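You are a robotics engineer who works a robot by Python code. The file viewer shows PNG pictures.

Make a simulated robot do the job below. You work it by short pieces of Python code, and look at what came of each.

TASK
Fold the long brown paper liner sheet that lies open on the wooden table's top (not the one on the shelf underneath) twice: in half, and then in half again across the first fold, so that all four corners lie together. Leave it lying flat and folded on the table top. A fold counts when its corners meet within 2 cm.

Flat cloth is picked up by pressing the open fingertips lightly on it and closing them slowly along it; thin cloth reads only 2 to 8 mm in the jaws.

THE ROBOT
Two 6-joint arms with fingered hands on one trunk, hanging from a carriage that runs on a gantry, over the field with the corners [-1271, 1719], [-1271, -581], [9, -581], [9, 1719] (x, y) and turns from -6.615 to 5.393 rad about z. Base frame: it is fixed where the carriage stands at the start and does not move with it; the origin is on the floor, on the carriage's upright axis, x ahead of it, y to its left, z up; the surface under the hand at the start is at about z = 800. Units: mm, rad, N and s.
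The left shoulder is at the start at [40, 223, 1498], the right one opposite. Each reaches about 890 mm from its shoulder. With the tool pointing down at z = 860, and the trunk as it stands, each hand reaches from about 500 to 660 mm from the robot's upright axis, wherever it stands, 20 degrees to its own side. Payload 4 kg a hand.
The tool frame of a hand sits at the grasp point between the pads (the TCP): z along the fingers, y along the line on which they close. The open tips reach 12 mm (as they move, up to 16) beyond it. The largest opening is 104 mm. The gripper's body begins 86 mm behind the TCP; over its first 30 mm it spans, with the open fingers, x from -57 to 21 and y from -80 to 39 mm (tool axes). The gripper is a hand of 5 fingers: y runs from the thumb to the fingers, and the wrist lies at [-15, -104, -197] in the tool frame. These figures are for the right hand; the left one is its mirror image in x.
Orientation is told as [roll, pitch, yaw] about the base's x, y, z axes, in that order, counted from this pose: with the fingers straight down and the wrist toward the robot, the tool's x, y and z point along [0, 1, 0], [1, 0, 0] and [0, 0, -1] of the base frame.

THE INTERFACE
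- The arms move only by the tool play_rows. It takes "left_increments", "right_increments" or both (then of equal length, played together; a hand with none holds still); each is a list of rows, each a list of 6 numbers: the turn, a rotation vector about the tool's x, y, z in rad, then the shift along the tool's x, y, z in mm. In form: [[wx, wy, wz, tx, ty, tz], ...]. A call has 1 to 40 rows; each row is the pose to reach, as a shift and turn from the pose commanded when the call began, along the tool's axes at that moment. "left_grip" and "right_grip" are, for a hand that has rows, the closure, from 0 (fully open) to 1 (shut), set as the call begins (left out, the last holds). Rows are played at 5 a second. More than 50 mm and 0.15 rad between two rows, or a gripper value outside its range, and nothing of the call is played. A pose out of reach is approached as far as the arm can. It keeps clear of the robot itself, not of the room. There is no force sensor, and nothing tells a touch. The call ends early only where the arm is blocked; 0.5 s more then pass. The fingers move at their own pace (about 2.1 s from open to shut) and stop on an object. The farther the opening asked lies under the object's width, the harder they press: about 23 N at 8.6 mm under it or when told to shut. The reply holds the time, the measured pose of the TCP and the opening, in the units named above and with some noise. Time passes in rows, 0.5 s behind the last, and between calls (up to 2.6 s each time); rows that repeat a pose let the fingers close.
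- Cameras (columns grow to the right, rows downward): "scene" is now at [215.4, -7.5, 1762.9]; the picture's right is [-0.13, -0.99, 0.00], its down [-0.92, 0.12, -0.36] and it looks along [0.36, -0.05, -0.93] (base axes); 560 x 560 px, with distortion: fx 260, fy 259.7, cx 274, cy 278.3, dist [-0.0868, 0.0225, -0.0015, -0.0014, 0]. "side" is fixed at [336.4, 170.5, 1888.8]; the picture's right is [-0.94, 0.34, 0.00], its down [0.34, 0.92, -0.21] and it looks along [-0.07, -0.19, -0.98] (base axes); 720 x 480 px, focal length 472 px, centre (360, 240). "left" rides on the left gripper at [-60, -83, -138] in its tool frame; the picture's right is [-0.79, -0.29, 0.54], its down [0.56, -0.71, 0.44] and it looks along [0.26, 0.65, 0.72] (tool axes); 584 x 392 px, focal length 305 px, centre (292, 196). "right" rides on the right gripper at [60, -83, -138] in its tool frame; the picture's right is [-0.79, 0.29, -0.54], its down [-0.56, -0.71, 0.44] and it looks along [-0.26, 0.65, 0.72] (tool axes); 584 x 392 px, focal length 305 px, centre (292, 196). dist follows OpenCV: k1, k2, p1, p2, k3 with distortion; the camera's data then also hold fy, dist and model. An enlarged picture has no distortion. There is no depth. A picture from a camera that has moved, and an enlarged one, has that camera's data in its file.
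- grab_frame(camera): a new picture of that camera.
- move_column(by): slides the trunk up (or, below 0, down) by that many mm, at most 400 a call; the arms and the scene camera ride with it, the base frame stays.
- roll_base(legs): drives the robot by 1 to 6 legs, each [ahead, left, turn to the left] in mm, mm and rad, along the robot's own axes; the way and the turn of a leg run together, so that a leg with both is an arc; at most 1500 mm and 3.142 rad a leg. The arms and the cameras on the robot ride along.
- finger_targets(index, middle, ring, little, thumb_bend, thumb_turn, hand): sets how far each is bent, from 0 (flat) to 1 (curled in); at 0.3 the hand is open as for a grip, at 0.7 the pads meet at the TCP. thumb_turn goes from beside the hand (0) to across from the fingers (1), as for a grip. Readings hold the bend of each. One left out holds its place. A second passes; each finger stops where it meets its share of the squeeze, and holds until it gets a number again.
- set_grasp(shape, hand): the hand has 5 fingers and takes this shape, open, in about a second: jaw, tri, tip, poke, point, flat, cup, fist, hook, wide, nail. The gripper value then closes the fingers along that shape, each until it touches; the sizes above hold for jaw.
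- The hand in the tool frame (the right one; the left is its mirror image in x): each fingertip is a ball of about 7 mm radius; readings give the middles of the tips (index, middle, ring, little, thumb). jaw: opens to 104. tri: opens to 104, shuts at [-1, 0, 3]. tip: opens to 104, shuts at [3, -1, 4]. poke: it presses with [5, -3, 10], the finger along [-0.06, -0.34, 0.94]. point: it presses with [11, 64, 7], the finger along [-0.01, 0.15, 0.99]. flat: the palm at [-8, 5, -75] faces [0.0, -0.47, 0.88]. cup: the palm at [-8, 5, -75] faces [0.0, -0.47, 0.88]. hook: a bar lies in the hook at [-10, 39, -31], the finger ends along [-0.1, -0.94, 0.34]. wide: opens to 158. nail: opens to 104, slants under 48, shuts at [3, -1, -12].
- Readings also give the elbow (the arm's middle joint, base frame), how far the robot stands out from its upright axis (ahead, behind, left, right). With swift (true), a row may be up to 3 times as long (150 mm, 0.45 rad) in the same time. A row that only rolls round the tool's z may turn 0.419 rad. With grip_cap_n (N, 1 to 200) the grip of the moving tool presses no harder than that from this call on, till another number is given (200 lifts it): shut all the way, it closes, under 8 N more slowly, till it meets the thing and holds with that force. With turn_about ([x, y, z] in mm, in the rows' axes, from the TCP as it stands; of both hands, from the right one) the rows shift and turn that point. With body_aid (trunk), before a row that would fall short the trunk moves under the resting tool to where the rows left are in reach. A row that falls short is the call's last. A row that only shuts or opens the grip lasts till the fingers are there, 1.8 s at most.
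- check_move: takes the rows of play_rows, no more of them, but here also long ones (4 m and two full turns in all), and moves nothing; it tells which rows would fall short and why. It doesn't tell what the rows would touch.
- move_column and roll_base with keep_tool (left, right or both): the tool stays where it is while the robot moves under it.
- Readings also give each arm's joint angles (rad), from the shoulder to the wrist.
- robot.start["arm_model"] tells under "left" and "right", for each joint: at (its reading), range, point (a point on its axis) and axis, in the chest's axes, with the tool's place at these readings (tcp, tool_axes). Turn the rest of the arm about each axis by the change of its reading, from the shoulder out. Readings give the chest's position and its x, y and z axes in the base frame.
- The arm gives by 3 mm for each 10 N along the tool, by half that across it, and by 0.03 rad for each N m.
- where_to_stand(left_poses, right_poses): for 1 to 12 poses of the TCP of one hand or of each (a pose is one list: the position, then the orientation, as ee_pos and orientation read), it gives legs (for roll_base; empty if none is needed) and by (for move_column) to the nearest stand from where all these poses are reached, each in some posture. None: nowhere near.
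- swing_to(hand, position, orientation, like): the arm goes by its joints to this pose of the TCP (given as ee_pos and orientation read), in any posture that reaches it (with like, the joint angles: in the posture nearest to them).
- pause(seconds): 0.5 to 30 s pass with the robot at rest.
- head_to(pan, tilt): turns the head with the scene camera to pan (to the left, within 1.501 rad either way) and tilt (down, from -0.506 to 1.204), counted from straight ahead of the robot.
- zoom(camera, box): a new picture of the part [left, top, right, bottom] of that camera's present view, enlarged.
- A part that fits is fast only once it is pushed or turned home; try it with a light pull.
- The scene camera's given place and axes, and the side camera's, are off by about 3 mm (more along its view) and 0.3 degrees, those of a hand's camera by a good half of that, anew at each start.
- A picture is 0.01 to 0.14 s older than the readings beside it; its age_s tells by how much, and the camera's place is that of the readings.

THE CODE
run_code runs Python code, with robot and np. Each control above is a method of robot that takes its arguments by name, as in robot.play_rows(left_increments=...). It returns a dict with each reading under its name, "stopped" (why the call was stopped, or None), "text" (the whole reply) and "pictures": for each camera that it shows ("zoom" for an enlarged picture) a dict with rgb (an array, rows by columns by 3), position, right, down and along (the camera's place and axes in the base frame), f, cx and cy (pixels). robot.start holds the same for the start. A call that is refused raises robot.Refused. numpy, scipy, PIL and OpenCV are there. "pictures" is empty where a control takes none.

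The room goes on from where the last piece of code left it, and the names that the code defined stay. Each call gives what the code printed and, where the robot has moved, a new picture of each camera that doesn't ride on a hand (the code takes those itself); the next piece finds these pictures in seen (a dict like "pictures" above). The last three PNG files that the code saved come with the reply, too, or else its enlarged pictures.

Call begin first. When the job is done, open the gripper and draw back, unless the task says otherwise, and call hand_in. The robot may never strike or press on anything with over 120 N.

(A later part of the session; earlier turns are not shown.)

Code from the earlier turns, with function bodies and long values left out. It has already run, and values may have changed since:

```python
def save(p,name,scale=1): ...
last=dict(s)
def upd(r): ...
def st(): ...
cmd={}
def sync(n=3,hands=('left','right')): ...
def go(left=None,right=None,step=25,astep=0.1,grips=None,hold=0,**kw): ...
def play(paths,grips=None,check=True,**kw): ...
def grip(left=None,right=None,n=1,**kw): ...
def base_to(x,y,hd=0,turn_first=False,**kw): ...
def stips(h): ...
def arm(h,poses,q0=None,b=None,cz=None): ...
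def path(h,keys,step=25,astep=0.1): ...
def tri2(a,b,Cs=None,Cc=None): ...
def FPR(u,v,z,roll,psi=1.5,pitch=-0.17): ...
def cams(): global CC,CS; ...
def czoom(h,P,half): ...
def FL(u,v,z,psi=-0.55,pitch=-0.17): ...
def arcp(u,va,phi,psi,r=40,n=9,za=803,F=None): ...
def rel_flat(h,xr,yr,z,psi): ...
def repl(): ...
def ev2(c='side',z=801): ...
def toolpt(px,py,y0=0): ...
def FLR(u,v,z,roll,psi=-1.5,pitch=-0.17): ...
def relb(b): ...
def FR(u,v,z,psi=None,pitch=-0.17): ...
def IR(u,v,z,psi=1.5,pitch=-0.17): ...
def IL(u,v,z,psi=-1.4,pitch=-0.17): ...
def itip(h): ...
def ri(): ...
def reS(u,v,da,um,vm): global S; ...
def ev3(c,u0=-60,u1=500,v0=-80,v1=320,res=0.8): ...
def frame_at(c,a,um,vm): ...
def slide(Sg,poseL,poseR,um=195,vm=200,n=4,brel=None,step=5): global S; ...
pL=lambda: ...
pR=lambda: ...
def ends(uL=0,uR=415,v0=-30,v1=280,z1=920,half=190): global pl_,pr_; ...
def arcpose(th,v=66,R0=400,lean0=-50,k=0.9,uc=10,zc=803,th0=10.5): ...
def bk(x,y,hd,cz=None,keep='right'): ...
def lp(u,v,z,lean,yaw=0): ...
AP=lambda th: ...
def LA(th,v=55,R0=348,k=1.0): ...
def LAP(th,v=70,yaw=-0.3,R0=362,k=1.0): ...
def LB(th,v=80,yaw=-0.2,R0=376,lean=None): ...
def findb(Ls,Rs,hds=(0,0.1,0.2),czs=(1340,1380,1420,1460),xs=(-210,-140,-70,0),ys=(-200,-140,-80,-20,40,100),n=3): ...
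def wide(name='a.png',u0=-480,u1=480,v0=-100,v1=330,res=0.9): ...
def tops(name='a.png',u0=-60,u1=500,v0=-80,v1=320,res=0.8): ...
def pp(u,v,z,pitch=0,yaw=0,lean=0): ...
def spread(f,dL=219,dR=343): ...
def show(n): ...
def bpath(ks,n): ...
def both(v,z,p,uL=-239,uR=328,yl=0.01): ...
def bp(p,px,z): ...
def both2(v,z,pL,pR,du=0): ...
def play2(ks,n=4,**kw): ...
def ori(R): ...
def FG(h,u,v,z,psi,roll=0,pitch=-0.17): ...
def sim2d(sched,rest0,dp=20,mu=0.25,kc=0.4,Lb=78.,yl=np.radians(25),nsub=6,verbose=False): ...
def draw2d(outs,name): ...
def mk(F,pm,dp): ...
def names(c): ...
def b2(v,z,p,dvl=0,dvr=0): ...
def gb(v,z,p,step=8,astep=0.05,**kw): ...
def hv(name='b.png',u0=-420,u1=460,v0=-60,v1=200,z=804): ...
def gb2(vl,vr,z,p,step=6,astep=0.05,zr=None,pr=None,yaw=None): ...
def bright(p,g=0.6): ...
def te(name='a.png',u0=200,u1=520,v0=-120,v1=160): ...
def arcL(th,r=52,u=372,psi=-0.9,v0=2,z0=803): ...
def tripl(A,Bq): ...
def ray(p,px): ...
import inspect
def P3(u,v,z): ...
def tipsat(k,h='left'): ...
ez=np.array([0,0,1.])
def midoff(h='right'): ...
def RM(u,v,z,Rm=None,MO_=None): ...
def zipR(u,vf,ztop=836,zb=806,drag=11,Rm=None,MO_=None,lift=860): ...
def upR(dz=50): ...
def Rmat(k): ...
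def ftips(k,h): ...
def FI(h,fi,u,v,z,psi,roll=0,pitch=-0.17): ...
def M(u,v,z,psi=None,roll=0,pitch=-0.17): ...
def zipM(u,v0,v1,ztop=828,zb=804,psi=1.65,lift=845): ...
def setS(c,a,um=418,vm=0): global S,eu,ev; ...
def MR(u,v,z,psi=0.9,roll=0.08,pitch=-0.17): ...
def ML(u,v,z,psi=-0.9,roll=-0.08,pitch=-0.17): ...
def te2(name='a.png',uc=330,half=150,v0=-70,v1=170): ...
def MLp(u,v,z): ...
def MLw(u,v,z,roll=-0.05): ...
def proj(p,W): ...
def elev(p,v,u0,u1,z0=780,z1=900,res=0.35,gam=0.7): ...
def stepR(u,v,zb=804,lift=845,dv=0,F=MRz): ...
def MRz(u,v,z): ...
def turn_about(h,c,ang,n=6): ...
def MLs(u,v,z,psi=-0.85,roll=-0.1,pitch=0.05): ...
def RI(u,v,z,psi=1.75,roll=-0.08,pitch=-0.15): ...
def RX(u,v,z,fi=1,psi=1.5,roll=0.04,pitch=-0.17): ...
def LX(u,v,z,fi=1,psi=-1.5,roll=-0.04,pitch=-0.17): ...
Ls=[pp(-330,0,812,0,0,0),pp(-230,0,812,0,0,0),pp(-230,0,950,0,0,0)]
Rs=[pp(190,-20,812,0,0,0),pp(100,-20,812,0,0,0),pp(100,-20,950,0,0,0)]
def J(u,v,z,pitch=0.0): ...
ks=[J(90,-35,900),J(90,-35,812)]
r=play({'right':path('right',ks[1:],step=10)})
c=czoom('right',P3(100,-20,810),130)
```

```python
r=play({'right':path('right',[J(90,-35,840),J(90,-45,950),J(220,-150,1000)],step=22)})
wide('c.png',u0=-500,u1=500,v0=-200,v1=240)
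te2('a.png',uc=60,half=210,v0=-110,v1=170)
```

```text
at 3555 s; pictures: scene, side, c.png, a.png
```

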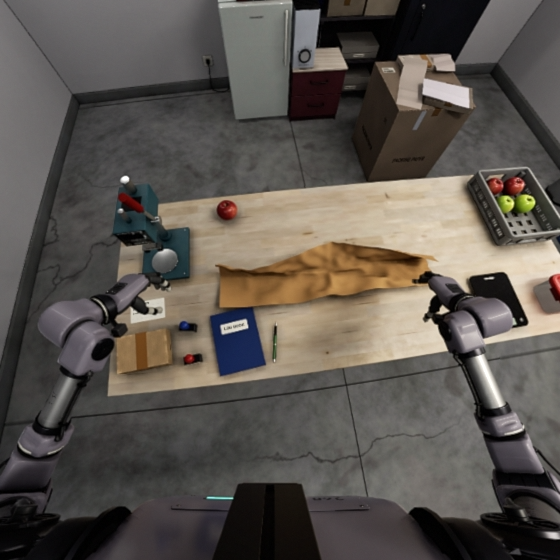

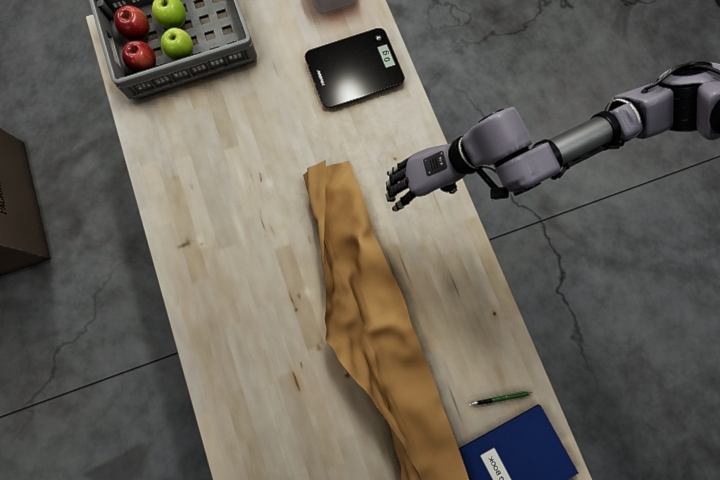

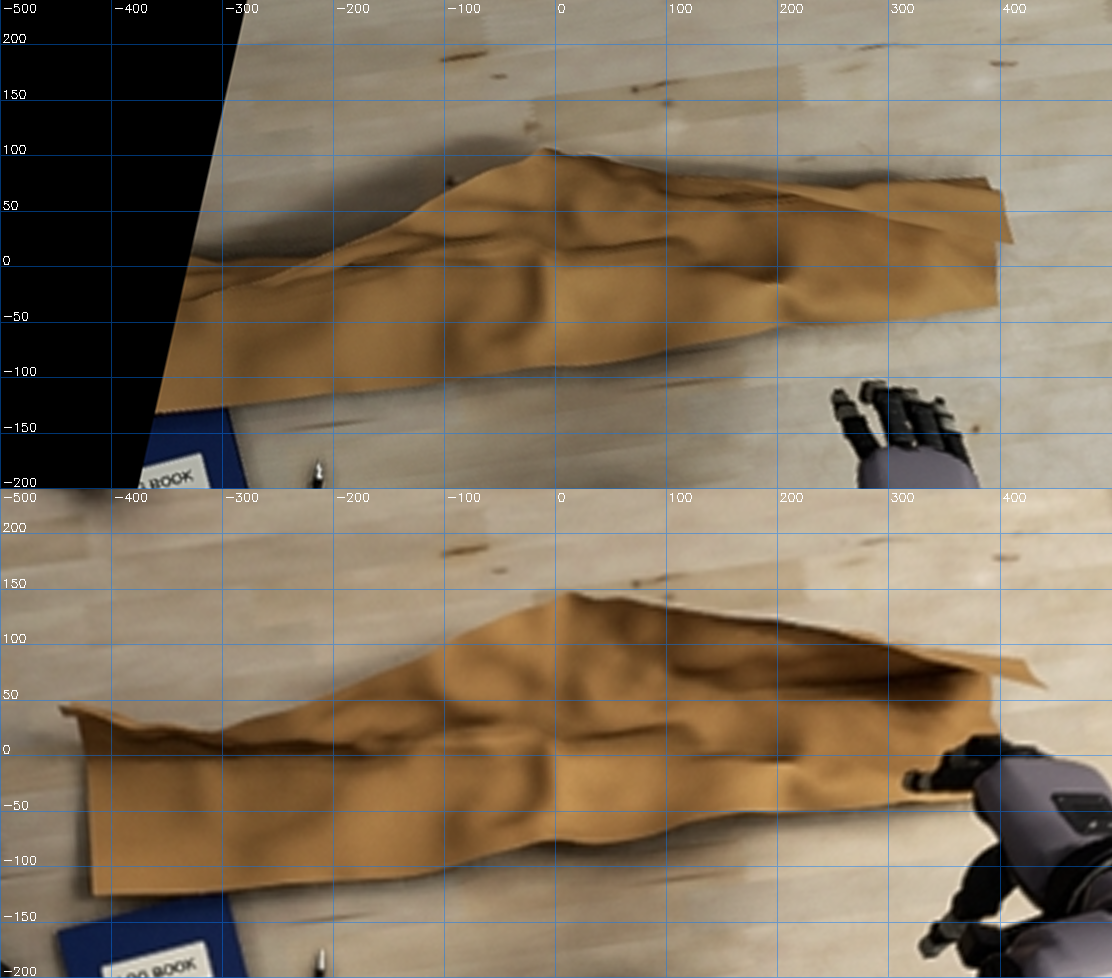

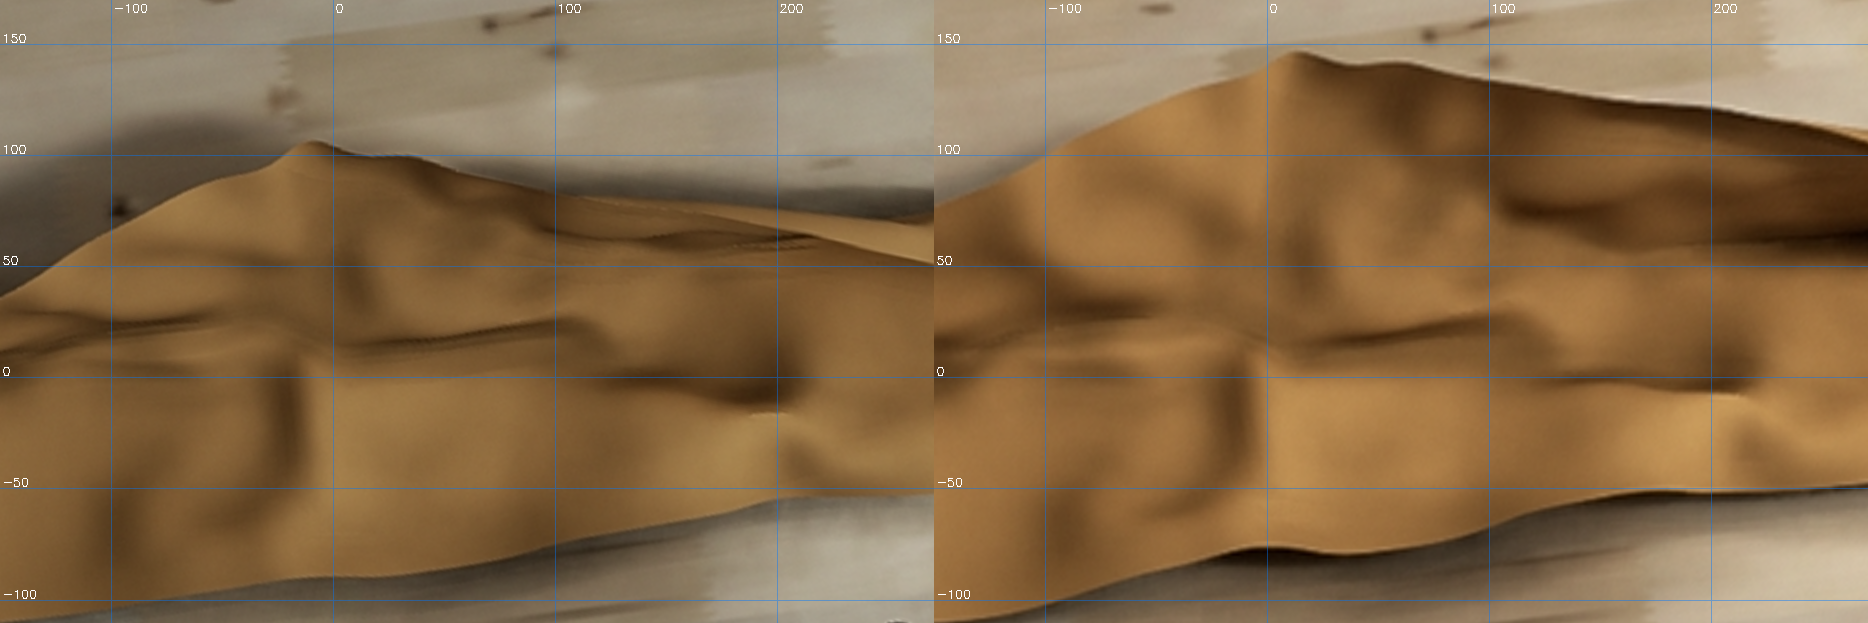

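```python
grip(right=0.45,n=2)
ks=[pp(0,-25,930,0,0.11,0),pp(-10,-25,850,0,0.11,0),pp(-10,-25,813,0,0.11,0)]
print(arm('right',ks))
r=play({'right':path('right',ks[:2],step=25)})
r=play({'right':path('right',ks[2:],step=8)})
print(stips('right'))
p0=cmd['right'][0].copy()
r=play({'right':path('right',[(p0+np.array([49,-99,0]),cmd['right'][1])],step=8)})
r=play({'right':path('right',[(cmd['right'][0]+ez*40,cmd['right'][1]),(cmd['right'][0]+np.array([-110,-60,170]),cmd['right'][1])],step=20)})
setS(np.array([395,75]),0.0,0,0)
wide('c.png',u0=-500,u1=500,v0=-220,v1=200)
st()
```

```text
[[ 0.     0.452  0.297  0.217 -0.104  0.     1.482 -0.037 -1.057 -0.109]
 [ 0.001  0.365  0.295  0.242 -0.106  0.     1.185 -0.049 -0.785 -0.09 ]
 [ 0.     0.303  0.305  0.283 -0.097  0.     1.001 -0.046 -0.642 -0.081]]
[[-22.0, 9.0, 812.0], [-4.0, 12.0, 812.0], [15.0, 14.0, 816.0], [38.0, 16.0, 828.0], [-6.0, -62.0, 813.0]]
left [193.7, 671.5, 1076.2] [-0.303, -0.099, -0.321] w 40.5 q [-0.288, 0.721, 0.0, 2.307, 0.763, -1.054, 0.37]
right [218.8, 1.3, 980.9] [0.005, 0.002, -0.02] w 58.3 q [0.113, 0.363, 0.0, 1.724, 0.412, -1.185, -0.054]
base [-247.8, 436.5, -0.125] chest [-247.9, 438.4, 1445.4] t 3570.2
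at 3570 s; pictures: scene, side, c.png
```

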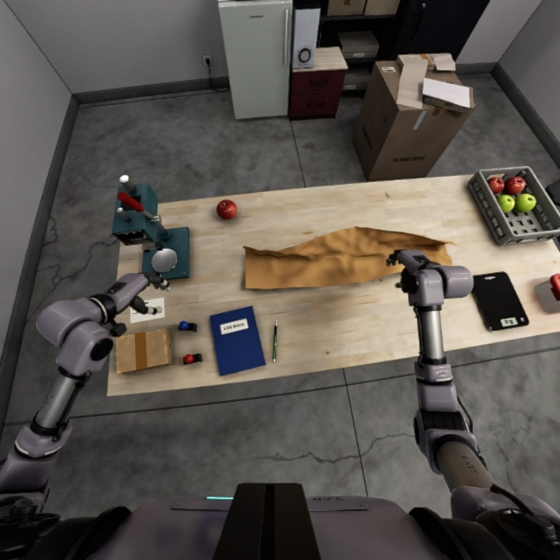

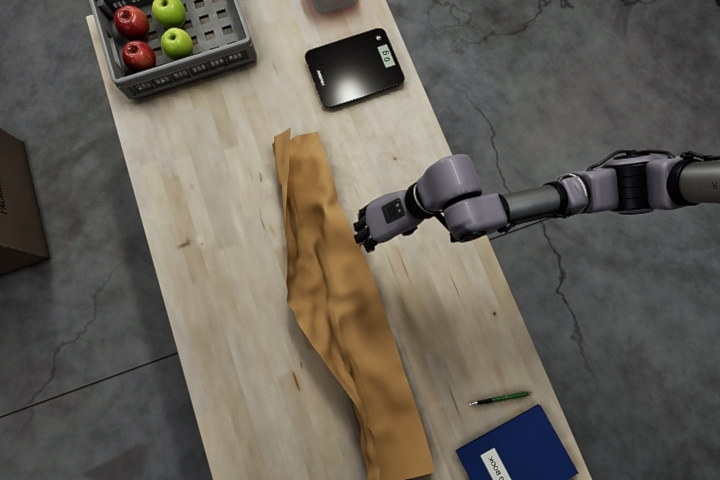

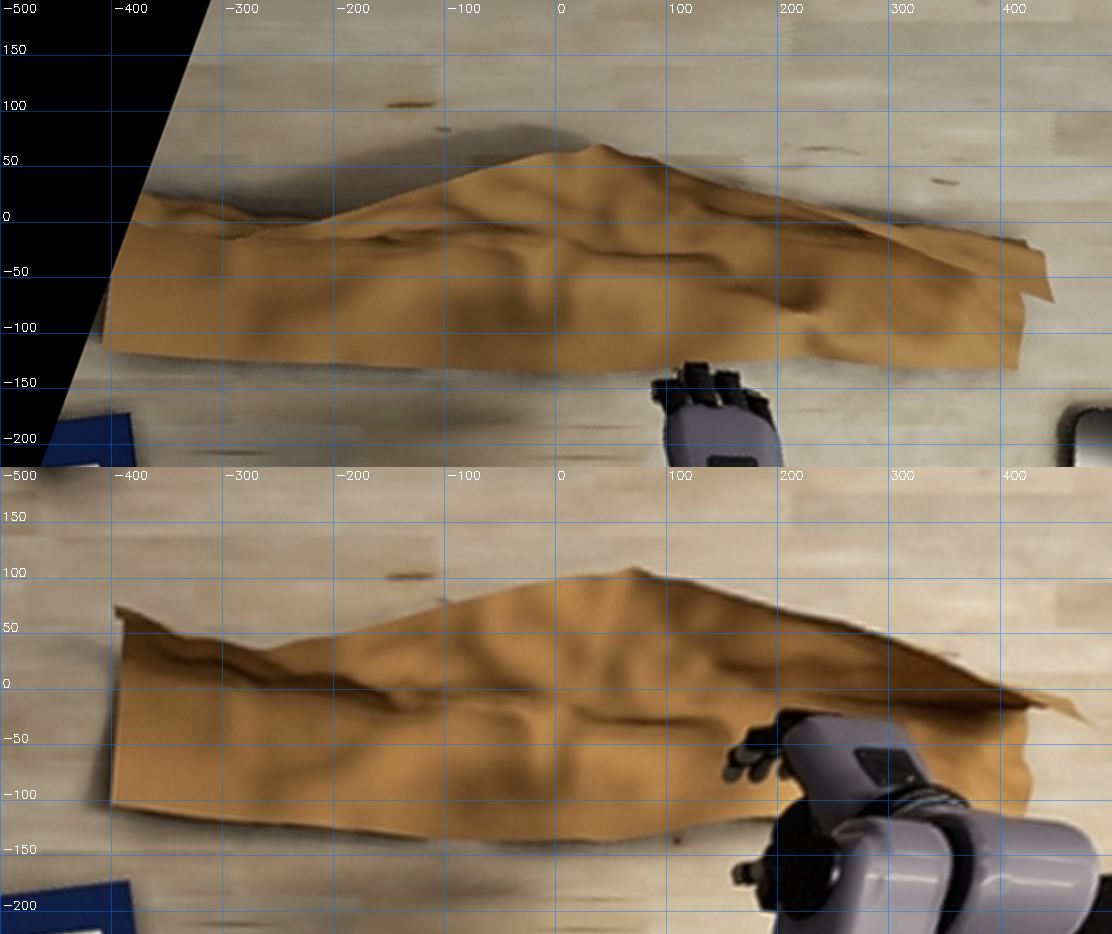

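```python
r=robot.set_grasp(shape='flat',hand='right'); upd(r)
r=robot.set_grasp(shape='flat',hand='left'); upd(r)
grip(left=0.4,right=0.4,n=1,grip_cap_n=200)
def SH(u,v,z,psi=-0.62,roll=-0.14,pitch=-0.2): return FI('left',1,u,v,z,psi,roll,pitch)
print(ftips(SH(45,-17,806),'left').round(0))
Ls=[SH(60,-17,806),SH(0,-17,806),SH(60,-100,850)]
Rs=[RX(50,130,850),RX(50,-10,850),MR(100,-20,806)]
res=findb(Ls,Rs,hds=(0,0.15,0.3),czs=(1370,1400,1430),xs=(-190,-150,-110,-70),ys=(-140,-100,-60,-20,20,60),n=6)
```

```text
[[ 58. -40. 811.]
 [ 45. -17. 806.]
 [ 20. -11. 805.]
 [-16. -17. 809.]
 [ 51. -88. 829.]]
(-0.06, 0.3, 1430, -70, -100, [0.0, 0.35, 0.22, -0.18, 1.33, 1085.92, -0.97], [0.0, 0.09, 0.24, -0.17, 0.57, 1085.97, -0.75])
(-0.08, 0.3, 1400, -70, -100, [0.0, 0.38, 0.2, -0.2, 1.47, 1055.56, -1.05], [0.0, 0.21, 0.21, -0.19, 0.87, 1056.17, -0.83])
(-0.11, 0.15, 1400, -70, -60, [0.0, 0.37, 0.17, -0.23, 1.59, 1056.03, -0.95], [0.0, 0.07, 0.22, -0.18, 0.5, 1058.37, -0.94])
(-0.11, 0.3, 1370, -70, -100, [0.0, 0.39, 0.17, -0.23, 1.59, 1025.44, -1.13], [0.0, 0.28, 0.19, -0.22, 1.05, 1026.64, -0.91])
(-0.13, 0.3, 1370, -110, -100, [0.0, 0.4, 0.15, -0.25, 1.47, 1027.86, -1.11], [0.0, 0.14, 0.24, -0.17, 0.69, 1026.7, -0.92])
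(-0.15, 0.15, 1370, -70, -60, [0.0, 0.38, 0.13, -0.27, 1.7, 1027.1, -1.03], [0.0, 0.19, 0.19, -0.21, 0.82, 1028.62, -1.02])
at 3577 s; pictures: scene, side
```

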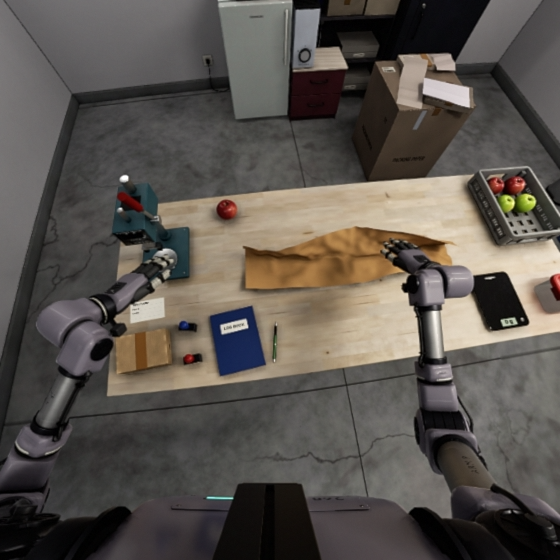

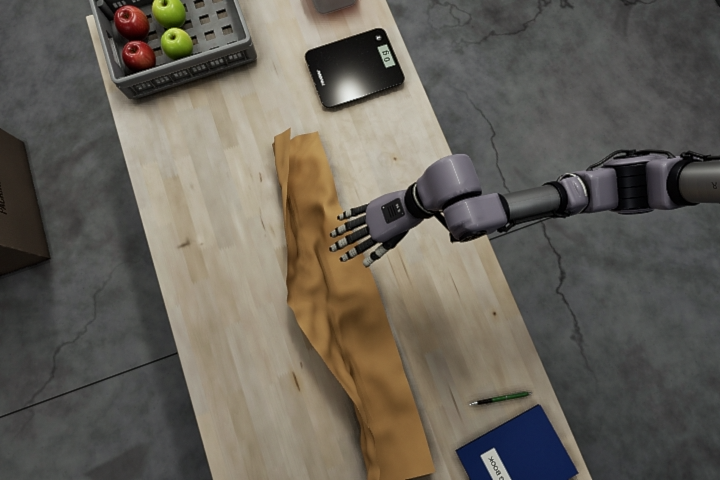

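```python
r=go(right=(cmd['right'][0]+ez*30,cmd['right'][1]),step=25)
base_to(-250,60,0.0)
r=go(left=SH(-60,-160,1020),step=30)
base_to(-55,-95,0.3)
r=robot.move_column(by=1410-last['chest position'][2]); upd(r); sync()
st()
wide('c.png',u0=-500,u1=500,v0=-220,v1=200)
```

```text
clock: 3584.5
left_ee_pos: [142.9, 185.7, 982.8]
left_orientation: [-0.147, -0.194, -0.579]
left_gripper_width: 95.8
left_shape: flat
left_bend: [0.01, 0.0, 0.0, 0.02, 0.7, 0.0]
left_fingertips: [[-15.0, 94.6, -24.4], [9.6, 105.9, -19.1], [35.2, 97.4, -23.9], [58.6, 72.6, -32.5], [-39.9, 56.8, -47.0]]
left_joint angles: [-0.223, -0.201, 0.0, 2.152, 0.412, -1.325, -0.621]
left_elbow: [-256.3, 217.7, 1112.3]
left hand out of reach, approached as far as the arm can: row 7 (row 7: the arm would meet the robot's body; short by 5.0 mm and 0.017 rad)
right_ee_pos: [265.4, -312.1, 1011.1]
right_orientation: [0.005, 0.002, 0.104]
right_gripper_width: 0.0
right_shape: flat
right_bend: [0.0, 0.0, 0.0, 0.0, 0.7, 0.0]
right_fingertips: [[14.7, 93.5, -22.6], [-9.6, 106.4, -19.1], [-34.2, 97.1, -24.2], [-59.1, 74.7, -35.9], [40.2, 56.6, -47.4]]
right_joint angles: [0.126, 0.389, 0.0, 1.798, 0.428, -1.264, -0.017]
right_elbow: [-146.5, -289.6, 1134.7]
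left joints allow a turn about the tool's z of: [1.222, 0.0]
trunk travel left (down, up): [-618.0, 182.0]
robot x, y, heading: [-253.1, 62.5, -0.005]
stands out: [636.0, 94.0, 289.0, 440.0]
chest position: [-251.0, 65.8, 1444.8]
chest axes: [[1.0, -0.006, 0.0], [0.006, 1.0, 0.0002], [0.0, -0.0002, 1.0]]
head pan, tilt: [0.0, 1.201]
Traceback (most recent call last):
  File "code517", line 3, in <module>
    r=go(left=SH(-60,-160,1020),step=30)
  File "code7", line 39, in go
    return play({h:interp(cmd[h],t,n)+[t]*hold for h,t in T.items()},grips,**kw)
  File "code9", line 22, in play
    print(r['text']); sync(); raise RuntimeError('stopped %s %s'%(odd,big))
                              ^^^^^^^^^^^^^^^^^^^^^^^^^^^^^^^^^^^^^^^^^^^^^
RuntimeError: stopped ['left hand out of reach, approached as far as the arm can'] []
at 3586 s; pictures: scene, side
```

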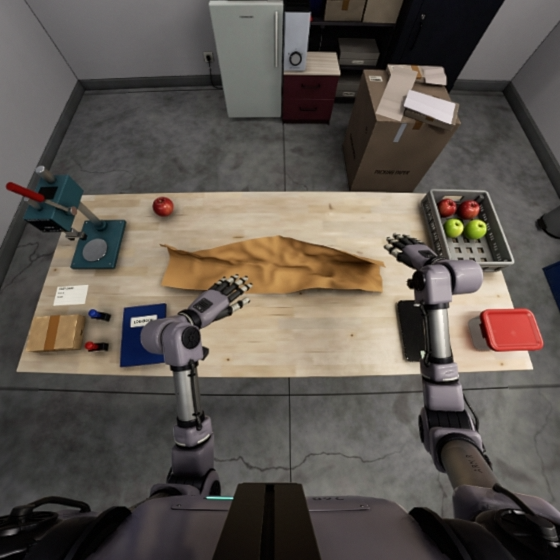

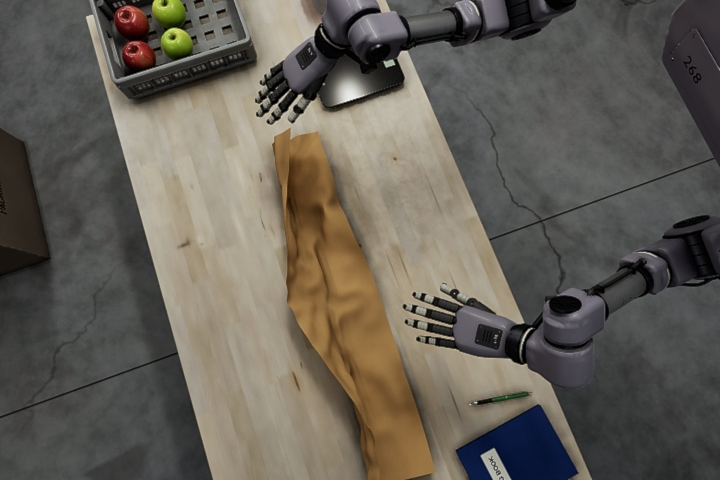

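```python
r=go(left=(cmd['left'][0]+np.array([0,60,0]),cmd['left'][1]),step=20)
base_to(-55,-95,0.3)
r=robot.move_column(by=1410-last['chest position'][2]); upd(r); sync()
st()
wide('c.png',u0=-500,u1=500,v0=-220,v1=200)
```

```text
left [269.3, 197.1, 947.1] [-0.149, -0.192, -0.273] w 95.8 q [-0.244, 0.094, 0.0, 2.159, 0.62, -1.232, -0.48]
right [552.4, -297.9, 975.3] [0.005, 0.003, 0.41] w 0.0 q [0.126, 0.389, 0.0, 1.794, 0.426, -1.26, -0.017]
base [-56.6, -95.5, 0.306] chest [-53.9, -95.6, 1411.5] t 3594.6
at 3595 s; pictures: scene, side, c.png
```

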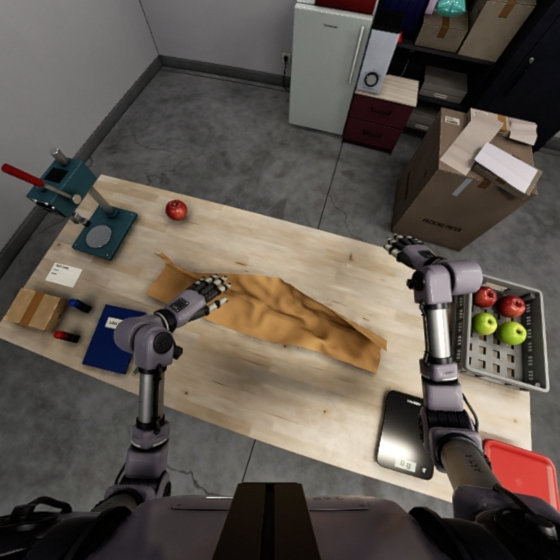

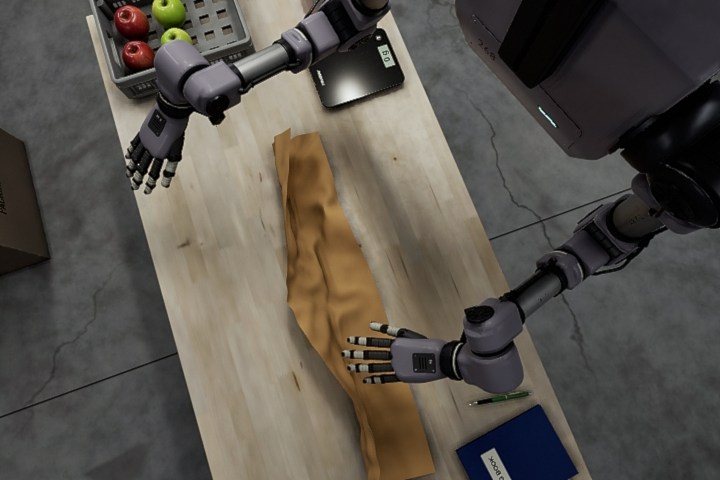

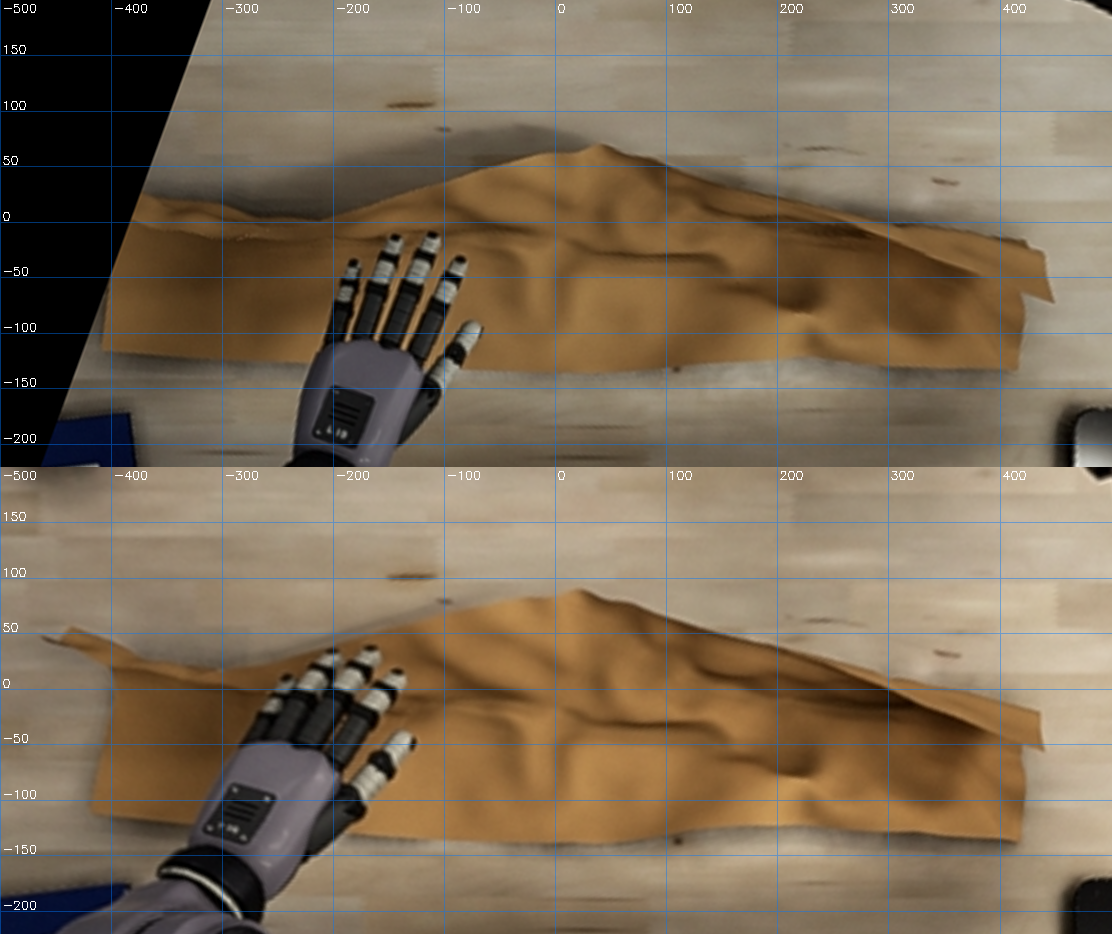

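```python
def SH(u,v,z,psi=-0.52,roll=-0.14,pitch=-0.2): return FI('left',1,u,v,z,psi,roll,pitch)
print(ftips(SH(85,-19,804),'left').round(0))
ks=[SH(60,-30,930),SH(85,-22,860),SH(85,-20,825),SH(85,-19,803)]
print(arm('left',ks))
r=play({'left':path('left',ks[:2],step=25)})
r=play({'left':path('left',ks[2:],step=7)})
print(stips('left'))
te2('a.png',uc=80,half=210,v0=-160,v1=120)
wide('c.png',u0=-500,u1=500,v0=-220,v1=200)
```

```text
[[100. -41. 809.]
 [ 85. -19. 804.]
 [ 59. -16. 803.]
 [ 25. -25. 807.]
 [ 99. -89. 827.]]
[[ 0.001  0.386  0.005 -0.276 -0.397  0.     1.985  0.391 -1.302 -0.987]
 [ 0.     0.428  0.024 -0.248 -0.378  0.     1.728  0.437 -1.085 -1.071]
 [ 0.     0.412  0.07  -0.21  -0.332  0.     1.591  0.501 -0.986 -1.107]
 [ 0.     0.391  0.096 -0.182 -0.305  0.     1.498  0.546 -0.924 -1.139]]
Traceback (most recent call last):
  File "code519", line 5, in <module>
    r=play({'left':path('left',ks[:2],step=25)})
  File "code9", line 12, in play
    if bad: raise RuntimeError('would fall short: %s'%bad)
            ^^^^^^^^^^^^^^^^^^^^^^^^^^^^^^^^^^^^^^^^^^^^^^
RuntimeError: would fall short: [('left hand would fall short', "row 4, 5, 6, 7, 8, 9, 10 (row 4: the arm would meet the robot's body; short by 5.0 mm and 0.0 rad; another posture of the arm reaches the last pose; with body_aid the robot looks for a place from which the rows are in reach)")]
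at 3595 s; pictures: scene, side
```

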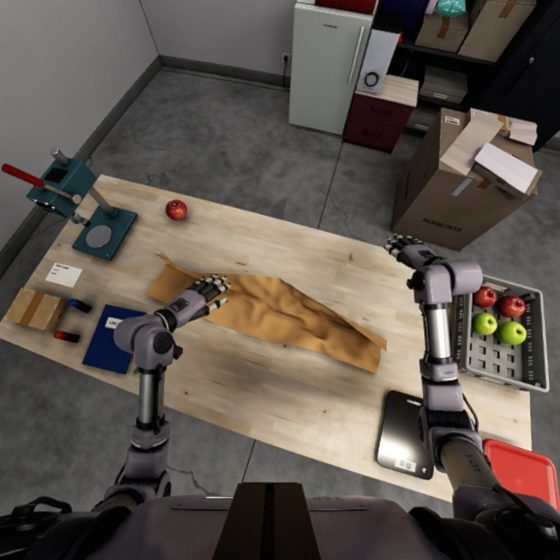

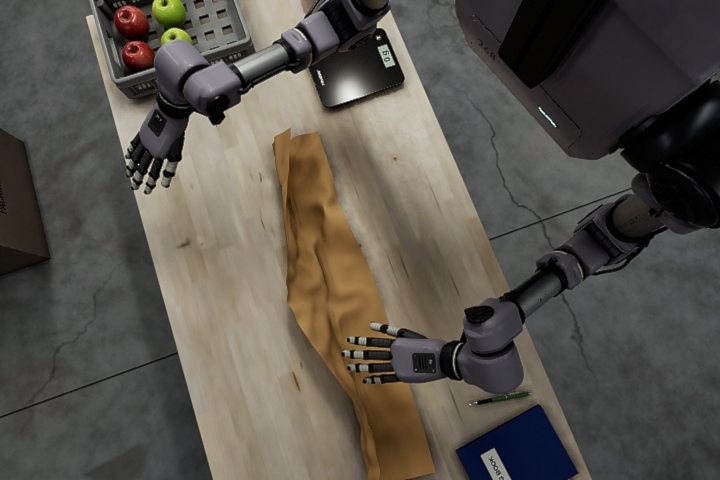

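```python
def SH(u,v,z,psi=-0.6,roll=-0.14,pitch=-0.2): return FI('left',1,u,v,z,psi,roll,pitch)
Ls=[SH(85,-19,803),SH(80,-22,860)]
Rs=[RX(90,118,852),RX(90,-42,850),RX(125,-20,805)]
res=findb(Ls,Rs,hds=(0.15,0.3,0.45),czs=(1390,1410,1430),xs=(-110,-80,-50,-20),ys=(-260,-230,-200,-170,-140,-110),n=6)
```

```text
(-0.01, 0.45, 1390, -110, -230, [0.0, 0.33, 0.27, -0.13, 1.19, 1057.13, -1.13], [0.0, 0.18, 0.27, -0.13, 0.8, 1050.28, -1.12])
(-0.01, 0.45, 1430, -50, -200, [0.0, 0.34, 0.27, -0.13, 1.25, 1088.4, -1.07], [0.0, 0.27, 0.27, -0.13, 1.04, 1084.88, -1.07])
(-0.02, 0.45, 1410, -50, -200, [0.0, 0.38, 0.26, -0.14, 1.35, 1068.6, -1.12], [0.0, 0.31, 0.26, -0.14, 1.15, 1064.65, -1.12])
(-0.03, 0.3, 1430, -20, -140, [0.0, 0.37, 0.25, -0.15, 1.49, 1089.1, -0.98], [0.0, 0.3, 0.26, -0.14, 1.1, 1084.67, -1.18])
(-0.03, 0.45, 1430, -80, -230, [0.0, 0.29, 0.31, -0.09, 1.09, 1091.86, -1.05], [0.0, 0.16, 0.25, -0.15, 0.74, 1088.68, -1.04])
(-0.04, 0.15, 1430, -50, -110, [0.0, 0.35, 0.26, -0.14, 1.51, 1089.65, -0.87], [0.0, 0.12, 0.24, -0.16, 0.63, 1089.5, -1.17])
at 3595 s; pictures: none, as the robot has not moved
```

```python
base_to(-60,-210,0.45)
st()
ks=[SH(60,-30,930),SH(85,-22,860),SH(85,-20,825),SH(85,-19,803)]
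print(arm('left',ks))
r=play({'left':path('left',ks[:2],step=25)})
r=play({'left':path('left',ks[2:],step=7)})
print(stips('left'))
te2('a.png',uc=80,half=210,v0=-160,v1=120)
wide('c.png',u0=-500,u1=500,v0=-220,v1=200)
```

```text
left [217.1, 128.0, 946.1] [-0.149, -0.19, -0.127] w 95.8 q [-0.244, 0.094, 0.0, 2.159, 0.62, -1.232, -0.48]
right [572.2, -320.7, 974.0] [0.007, 0.003, 0.558] w 0.0 q [0.126, 0.389, 0.0, 1.794, 0.426, -1.26, -0.017]
base [-56.8, -208.9, 0.456] chest [-57.9, -207.4, 1410.8] t 3598.2
[[ 0.     0.423  0.302 -0.025 -0.1    0.     1.808  0.687 -1.443 -0.982]
 [ 0.001  0.429  0.257 -0.01  -0.145  0.     1.566  0.673 -1.268 -1.13 ]
 [ 0.     0.398  0.273  0.026 -0.129  0.     1.415  0.716 -1.177 -1.206]
 [ 0.     0.366  0.283  0.056 -0.118  0.     1.309  0.749 -1.12  -1.26 ]]
[[98.0, -42.0, 813.0], [84.0, -17.0, 808.0], [58.0, -12.0, 807.0], [23.0, -20.0, 806.0], [93.0, -90.0, 830.0]]
at 3607 s; pictures: scene, side, a.png, c.png
```

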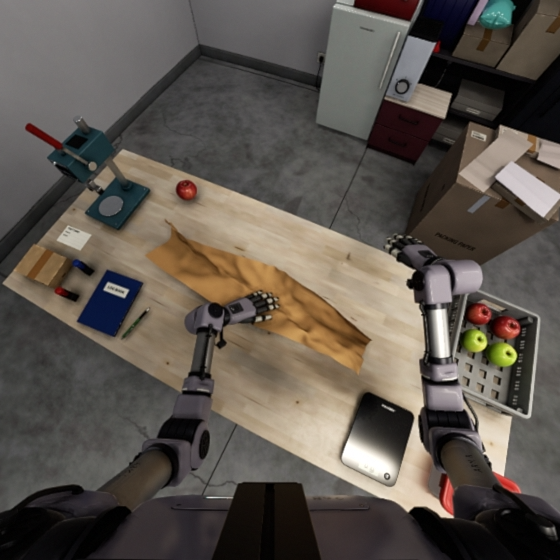

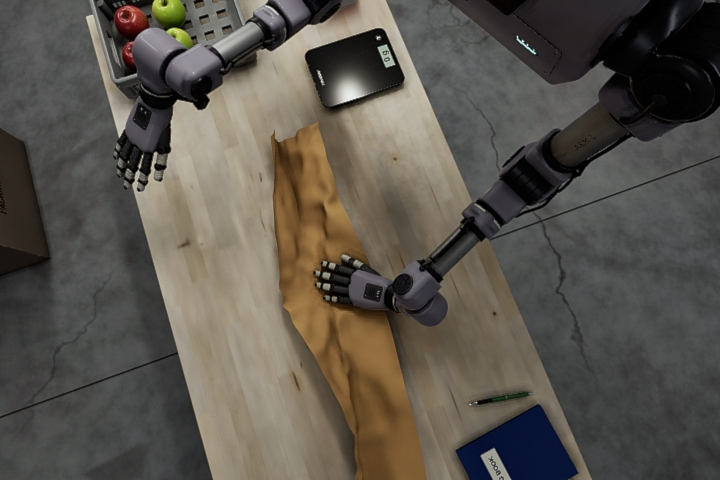

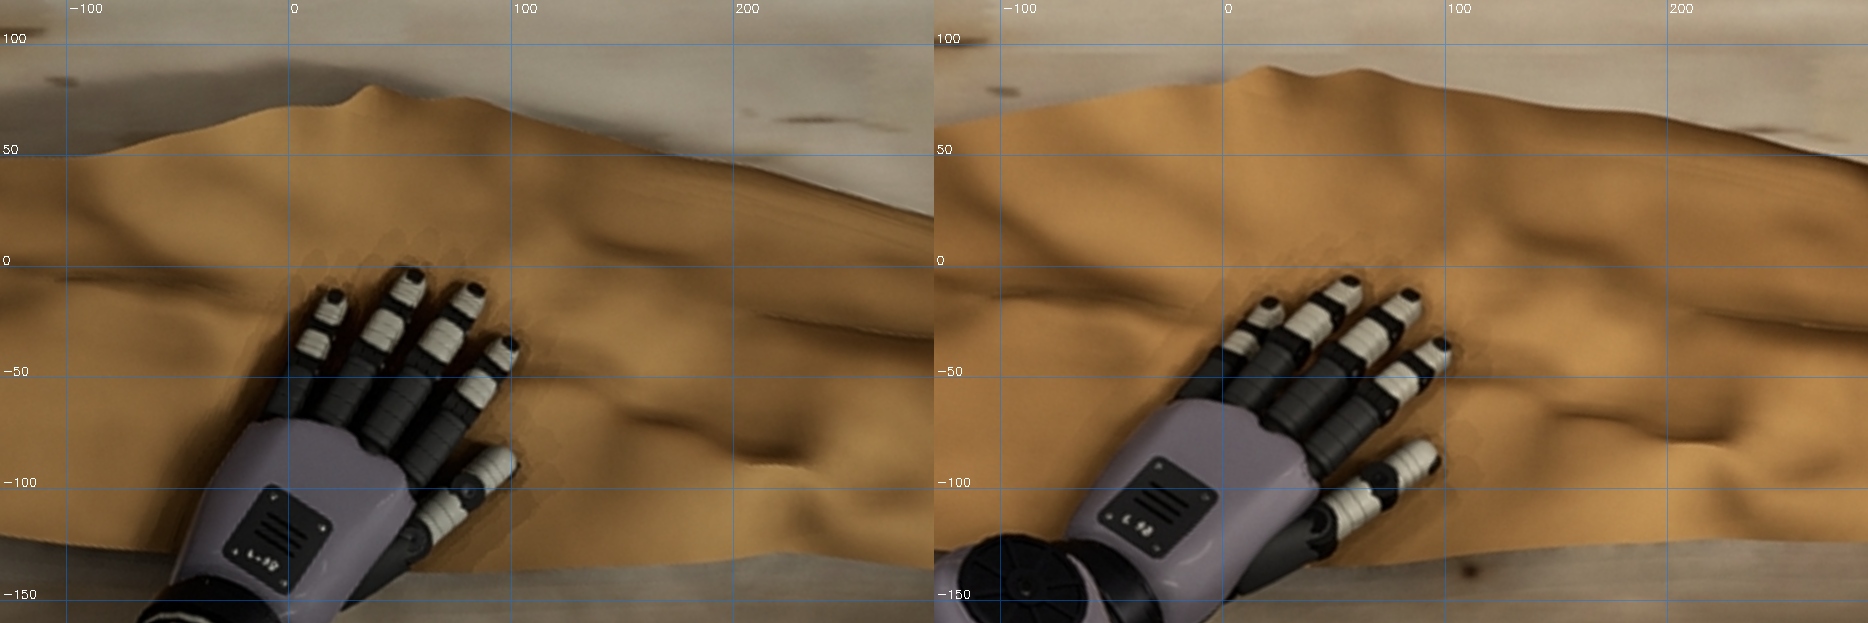

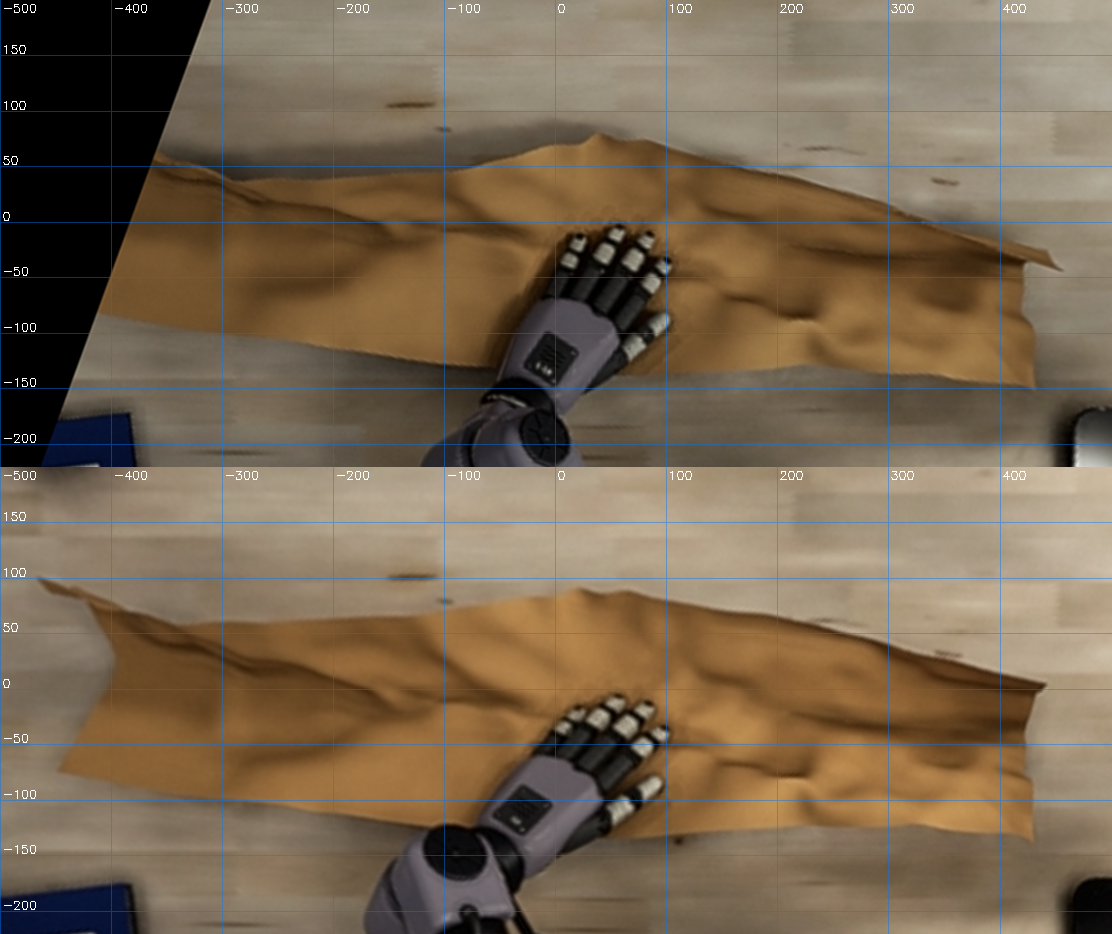

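```python
def SH(u,v,z,psi=-0.56,roll=-0.14,pitch=-0.2): return FI('left',1,u,v,z,psi,roll,pitch)
r=play({'left':path('left',[SH(85,-19,822),SH(85,-28,822)],step=5)})
te2('b.png',uc=80,half=210,v0=-160,v1=120)
r=play({'left':path('left',[SH(85,-28,802)],step=5)})
print(stips('left'))
te2('a.png',uc=80,half=210,v0=-160,v1=120)
```

```text
[[101.0, -49.0, 812.0], [85.0, -28.0, 806.0], [60.0, -22.0, 805.0], [25.0, -30.0, 806.0], [97.0, -98.0, 829.0]]
at 3616 s; pictures: scene, side, b.png, a.png
```

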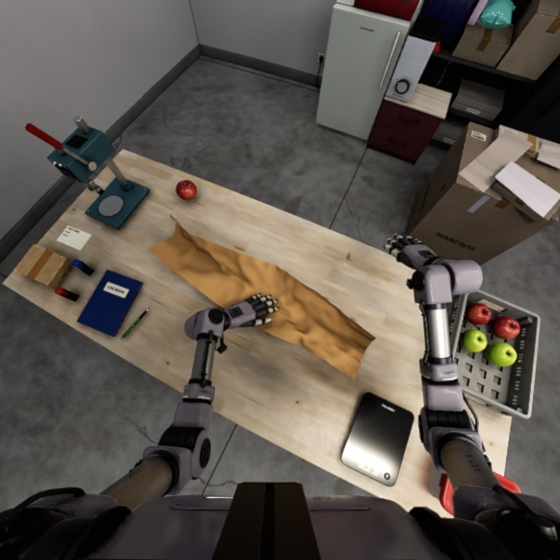

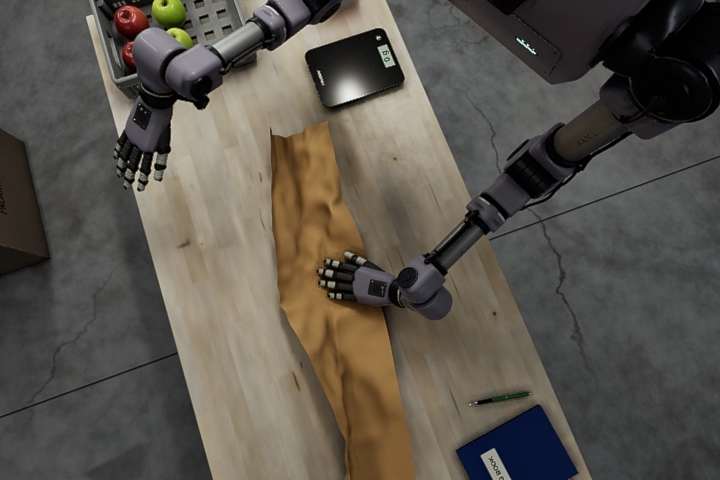

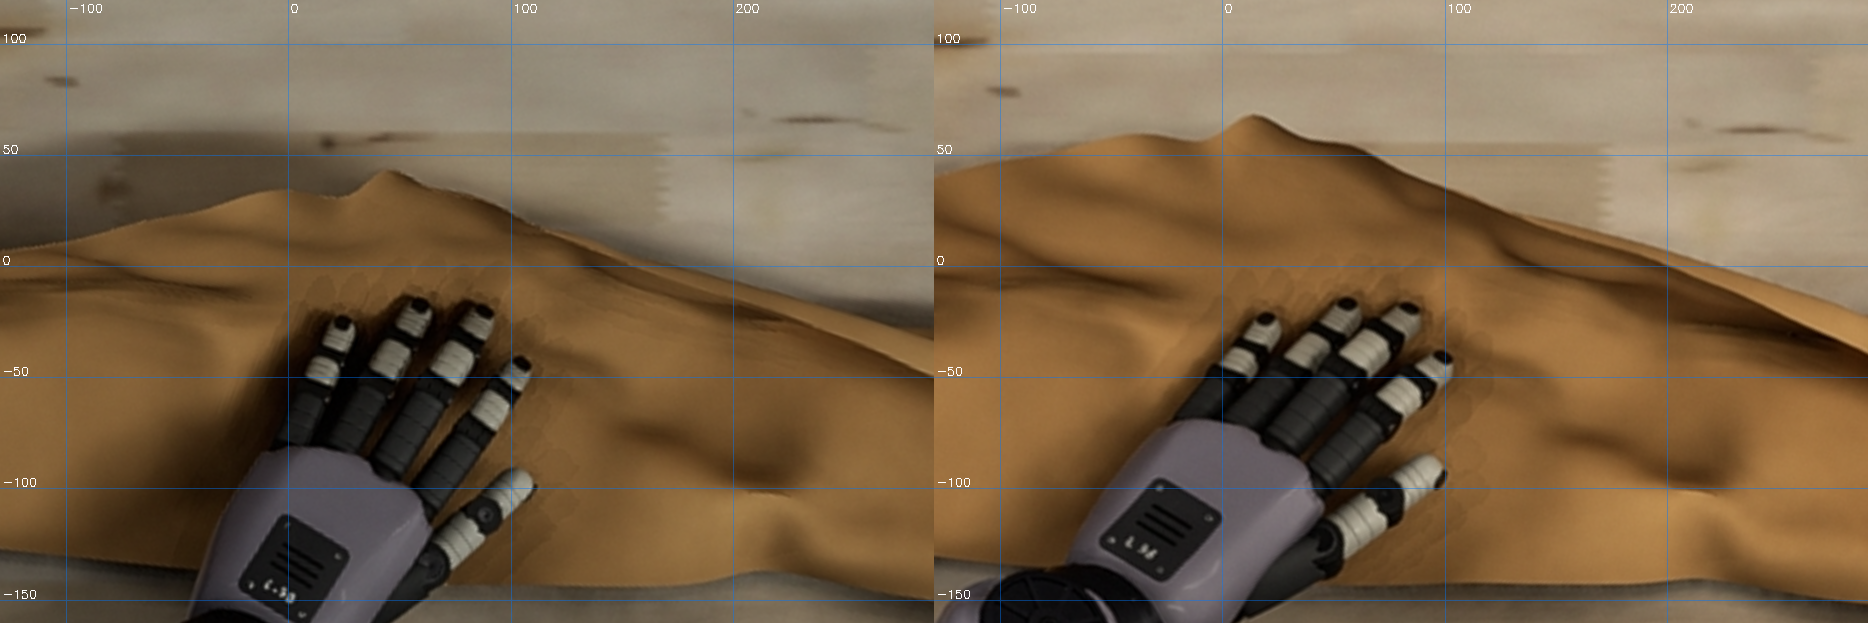

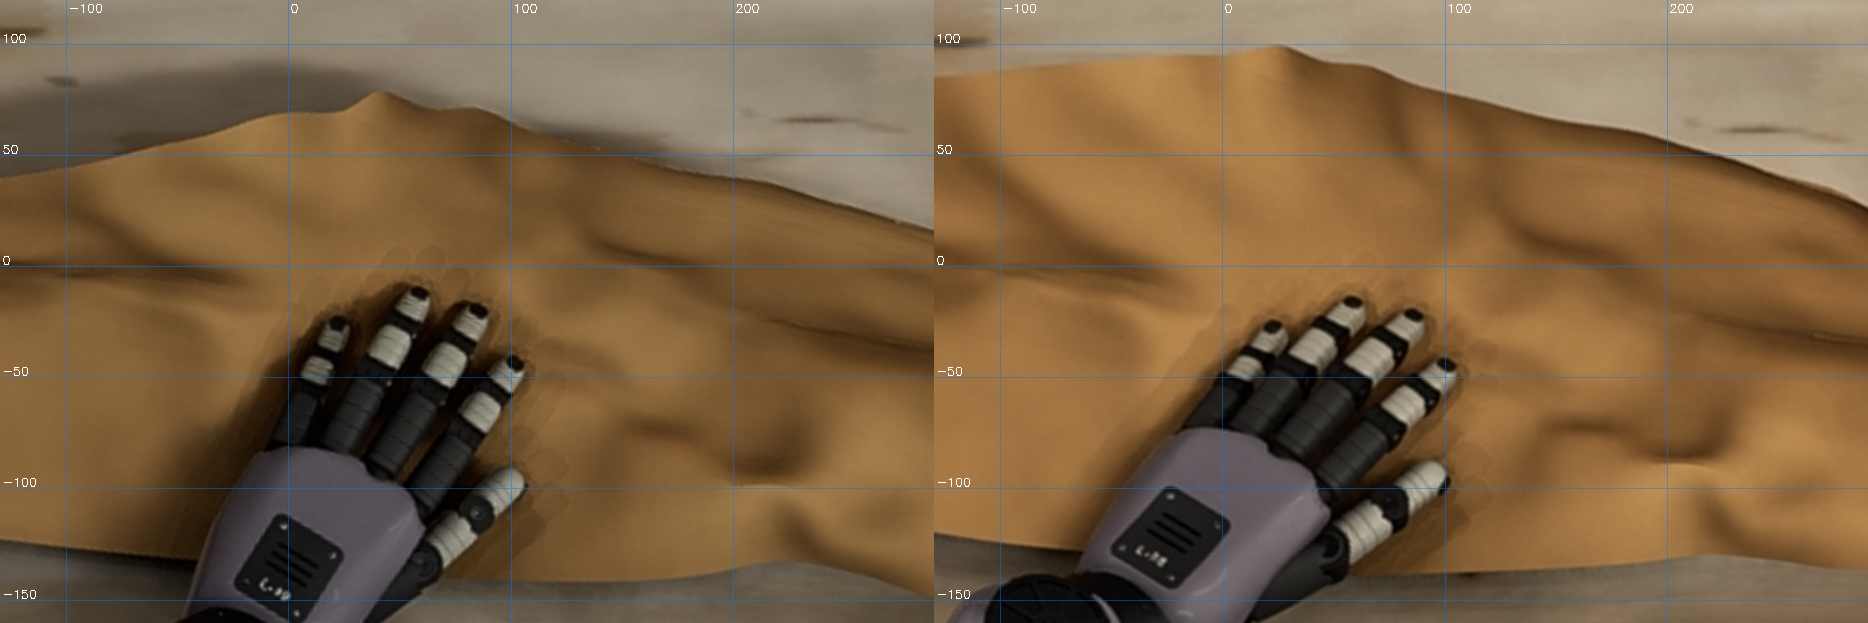

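```python
ks=[RX(200,125,990),RX(85,122,940),RX(82,122,853)]
ks2=[RX(80,80,856),RX(80,45,866),RX(80,12,870)]
print(arm('right',ks+ks2+[RX(80,-45,850)]))
r=play({'right':path('right',ks,step=25)})
te2('b.png',uc=80,half=210,v0=-160,v1=150)
r=play({'right':path('right',ks2,step=7)})
te2('a.png',uc=80,half=210,v0=-160,v1=120)
wide('c.png',u0=-500,u1=500,v0=-220,v1=200)
```

```text
[[ 0.     0.437  0.588  0.178  0.366  0.     1.708  1.062 -1.419 -0.919]
 [ 0.     0.413  0.437  0.317  0.036  0.     1.434  0.755 -1.358 -1.044]
 [ 0.     0.286  0.431  0.384  0.03   0.     1.065  0.82  -1.144 -1.269]
 [ 0.     0.363  0.388  0.242 -0.013  0.     1.277  0.754 -1.181 -1.202]
 [ 0.     0.413  0.348  0.133 -0.054  0.     1.448  0.697 -1.224 -1.154]
 [ 0.     0.433  0.303  0.041 -0.098  0.     1.565  0.647 -1.247 -1.14 ]
 [ 0.     0.433  0.228 -0.094 -0.174  0.     1.636  0.592 -1.208 -1.197]]
at 3636 s; pictures: scene, side, b.png, a.png, c.png
```

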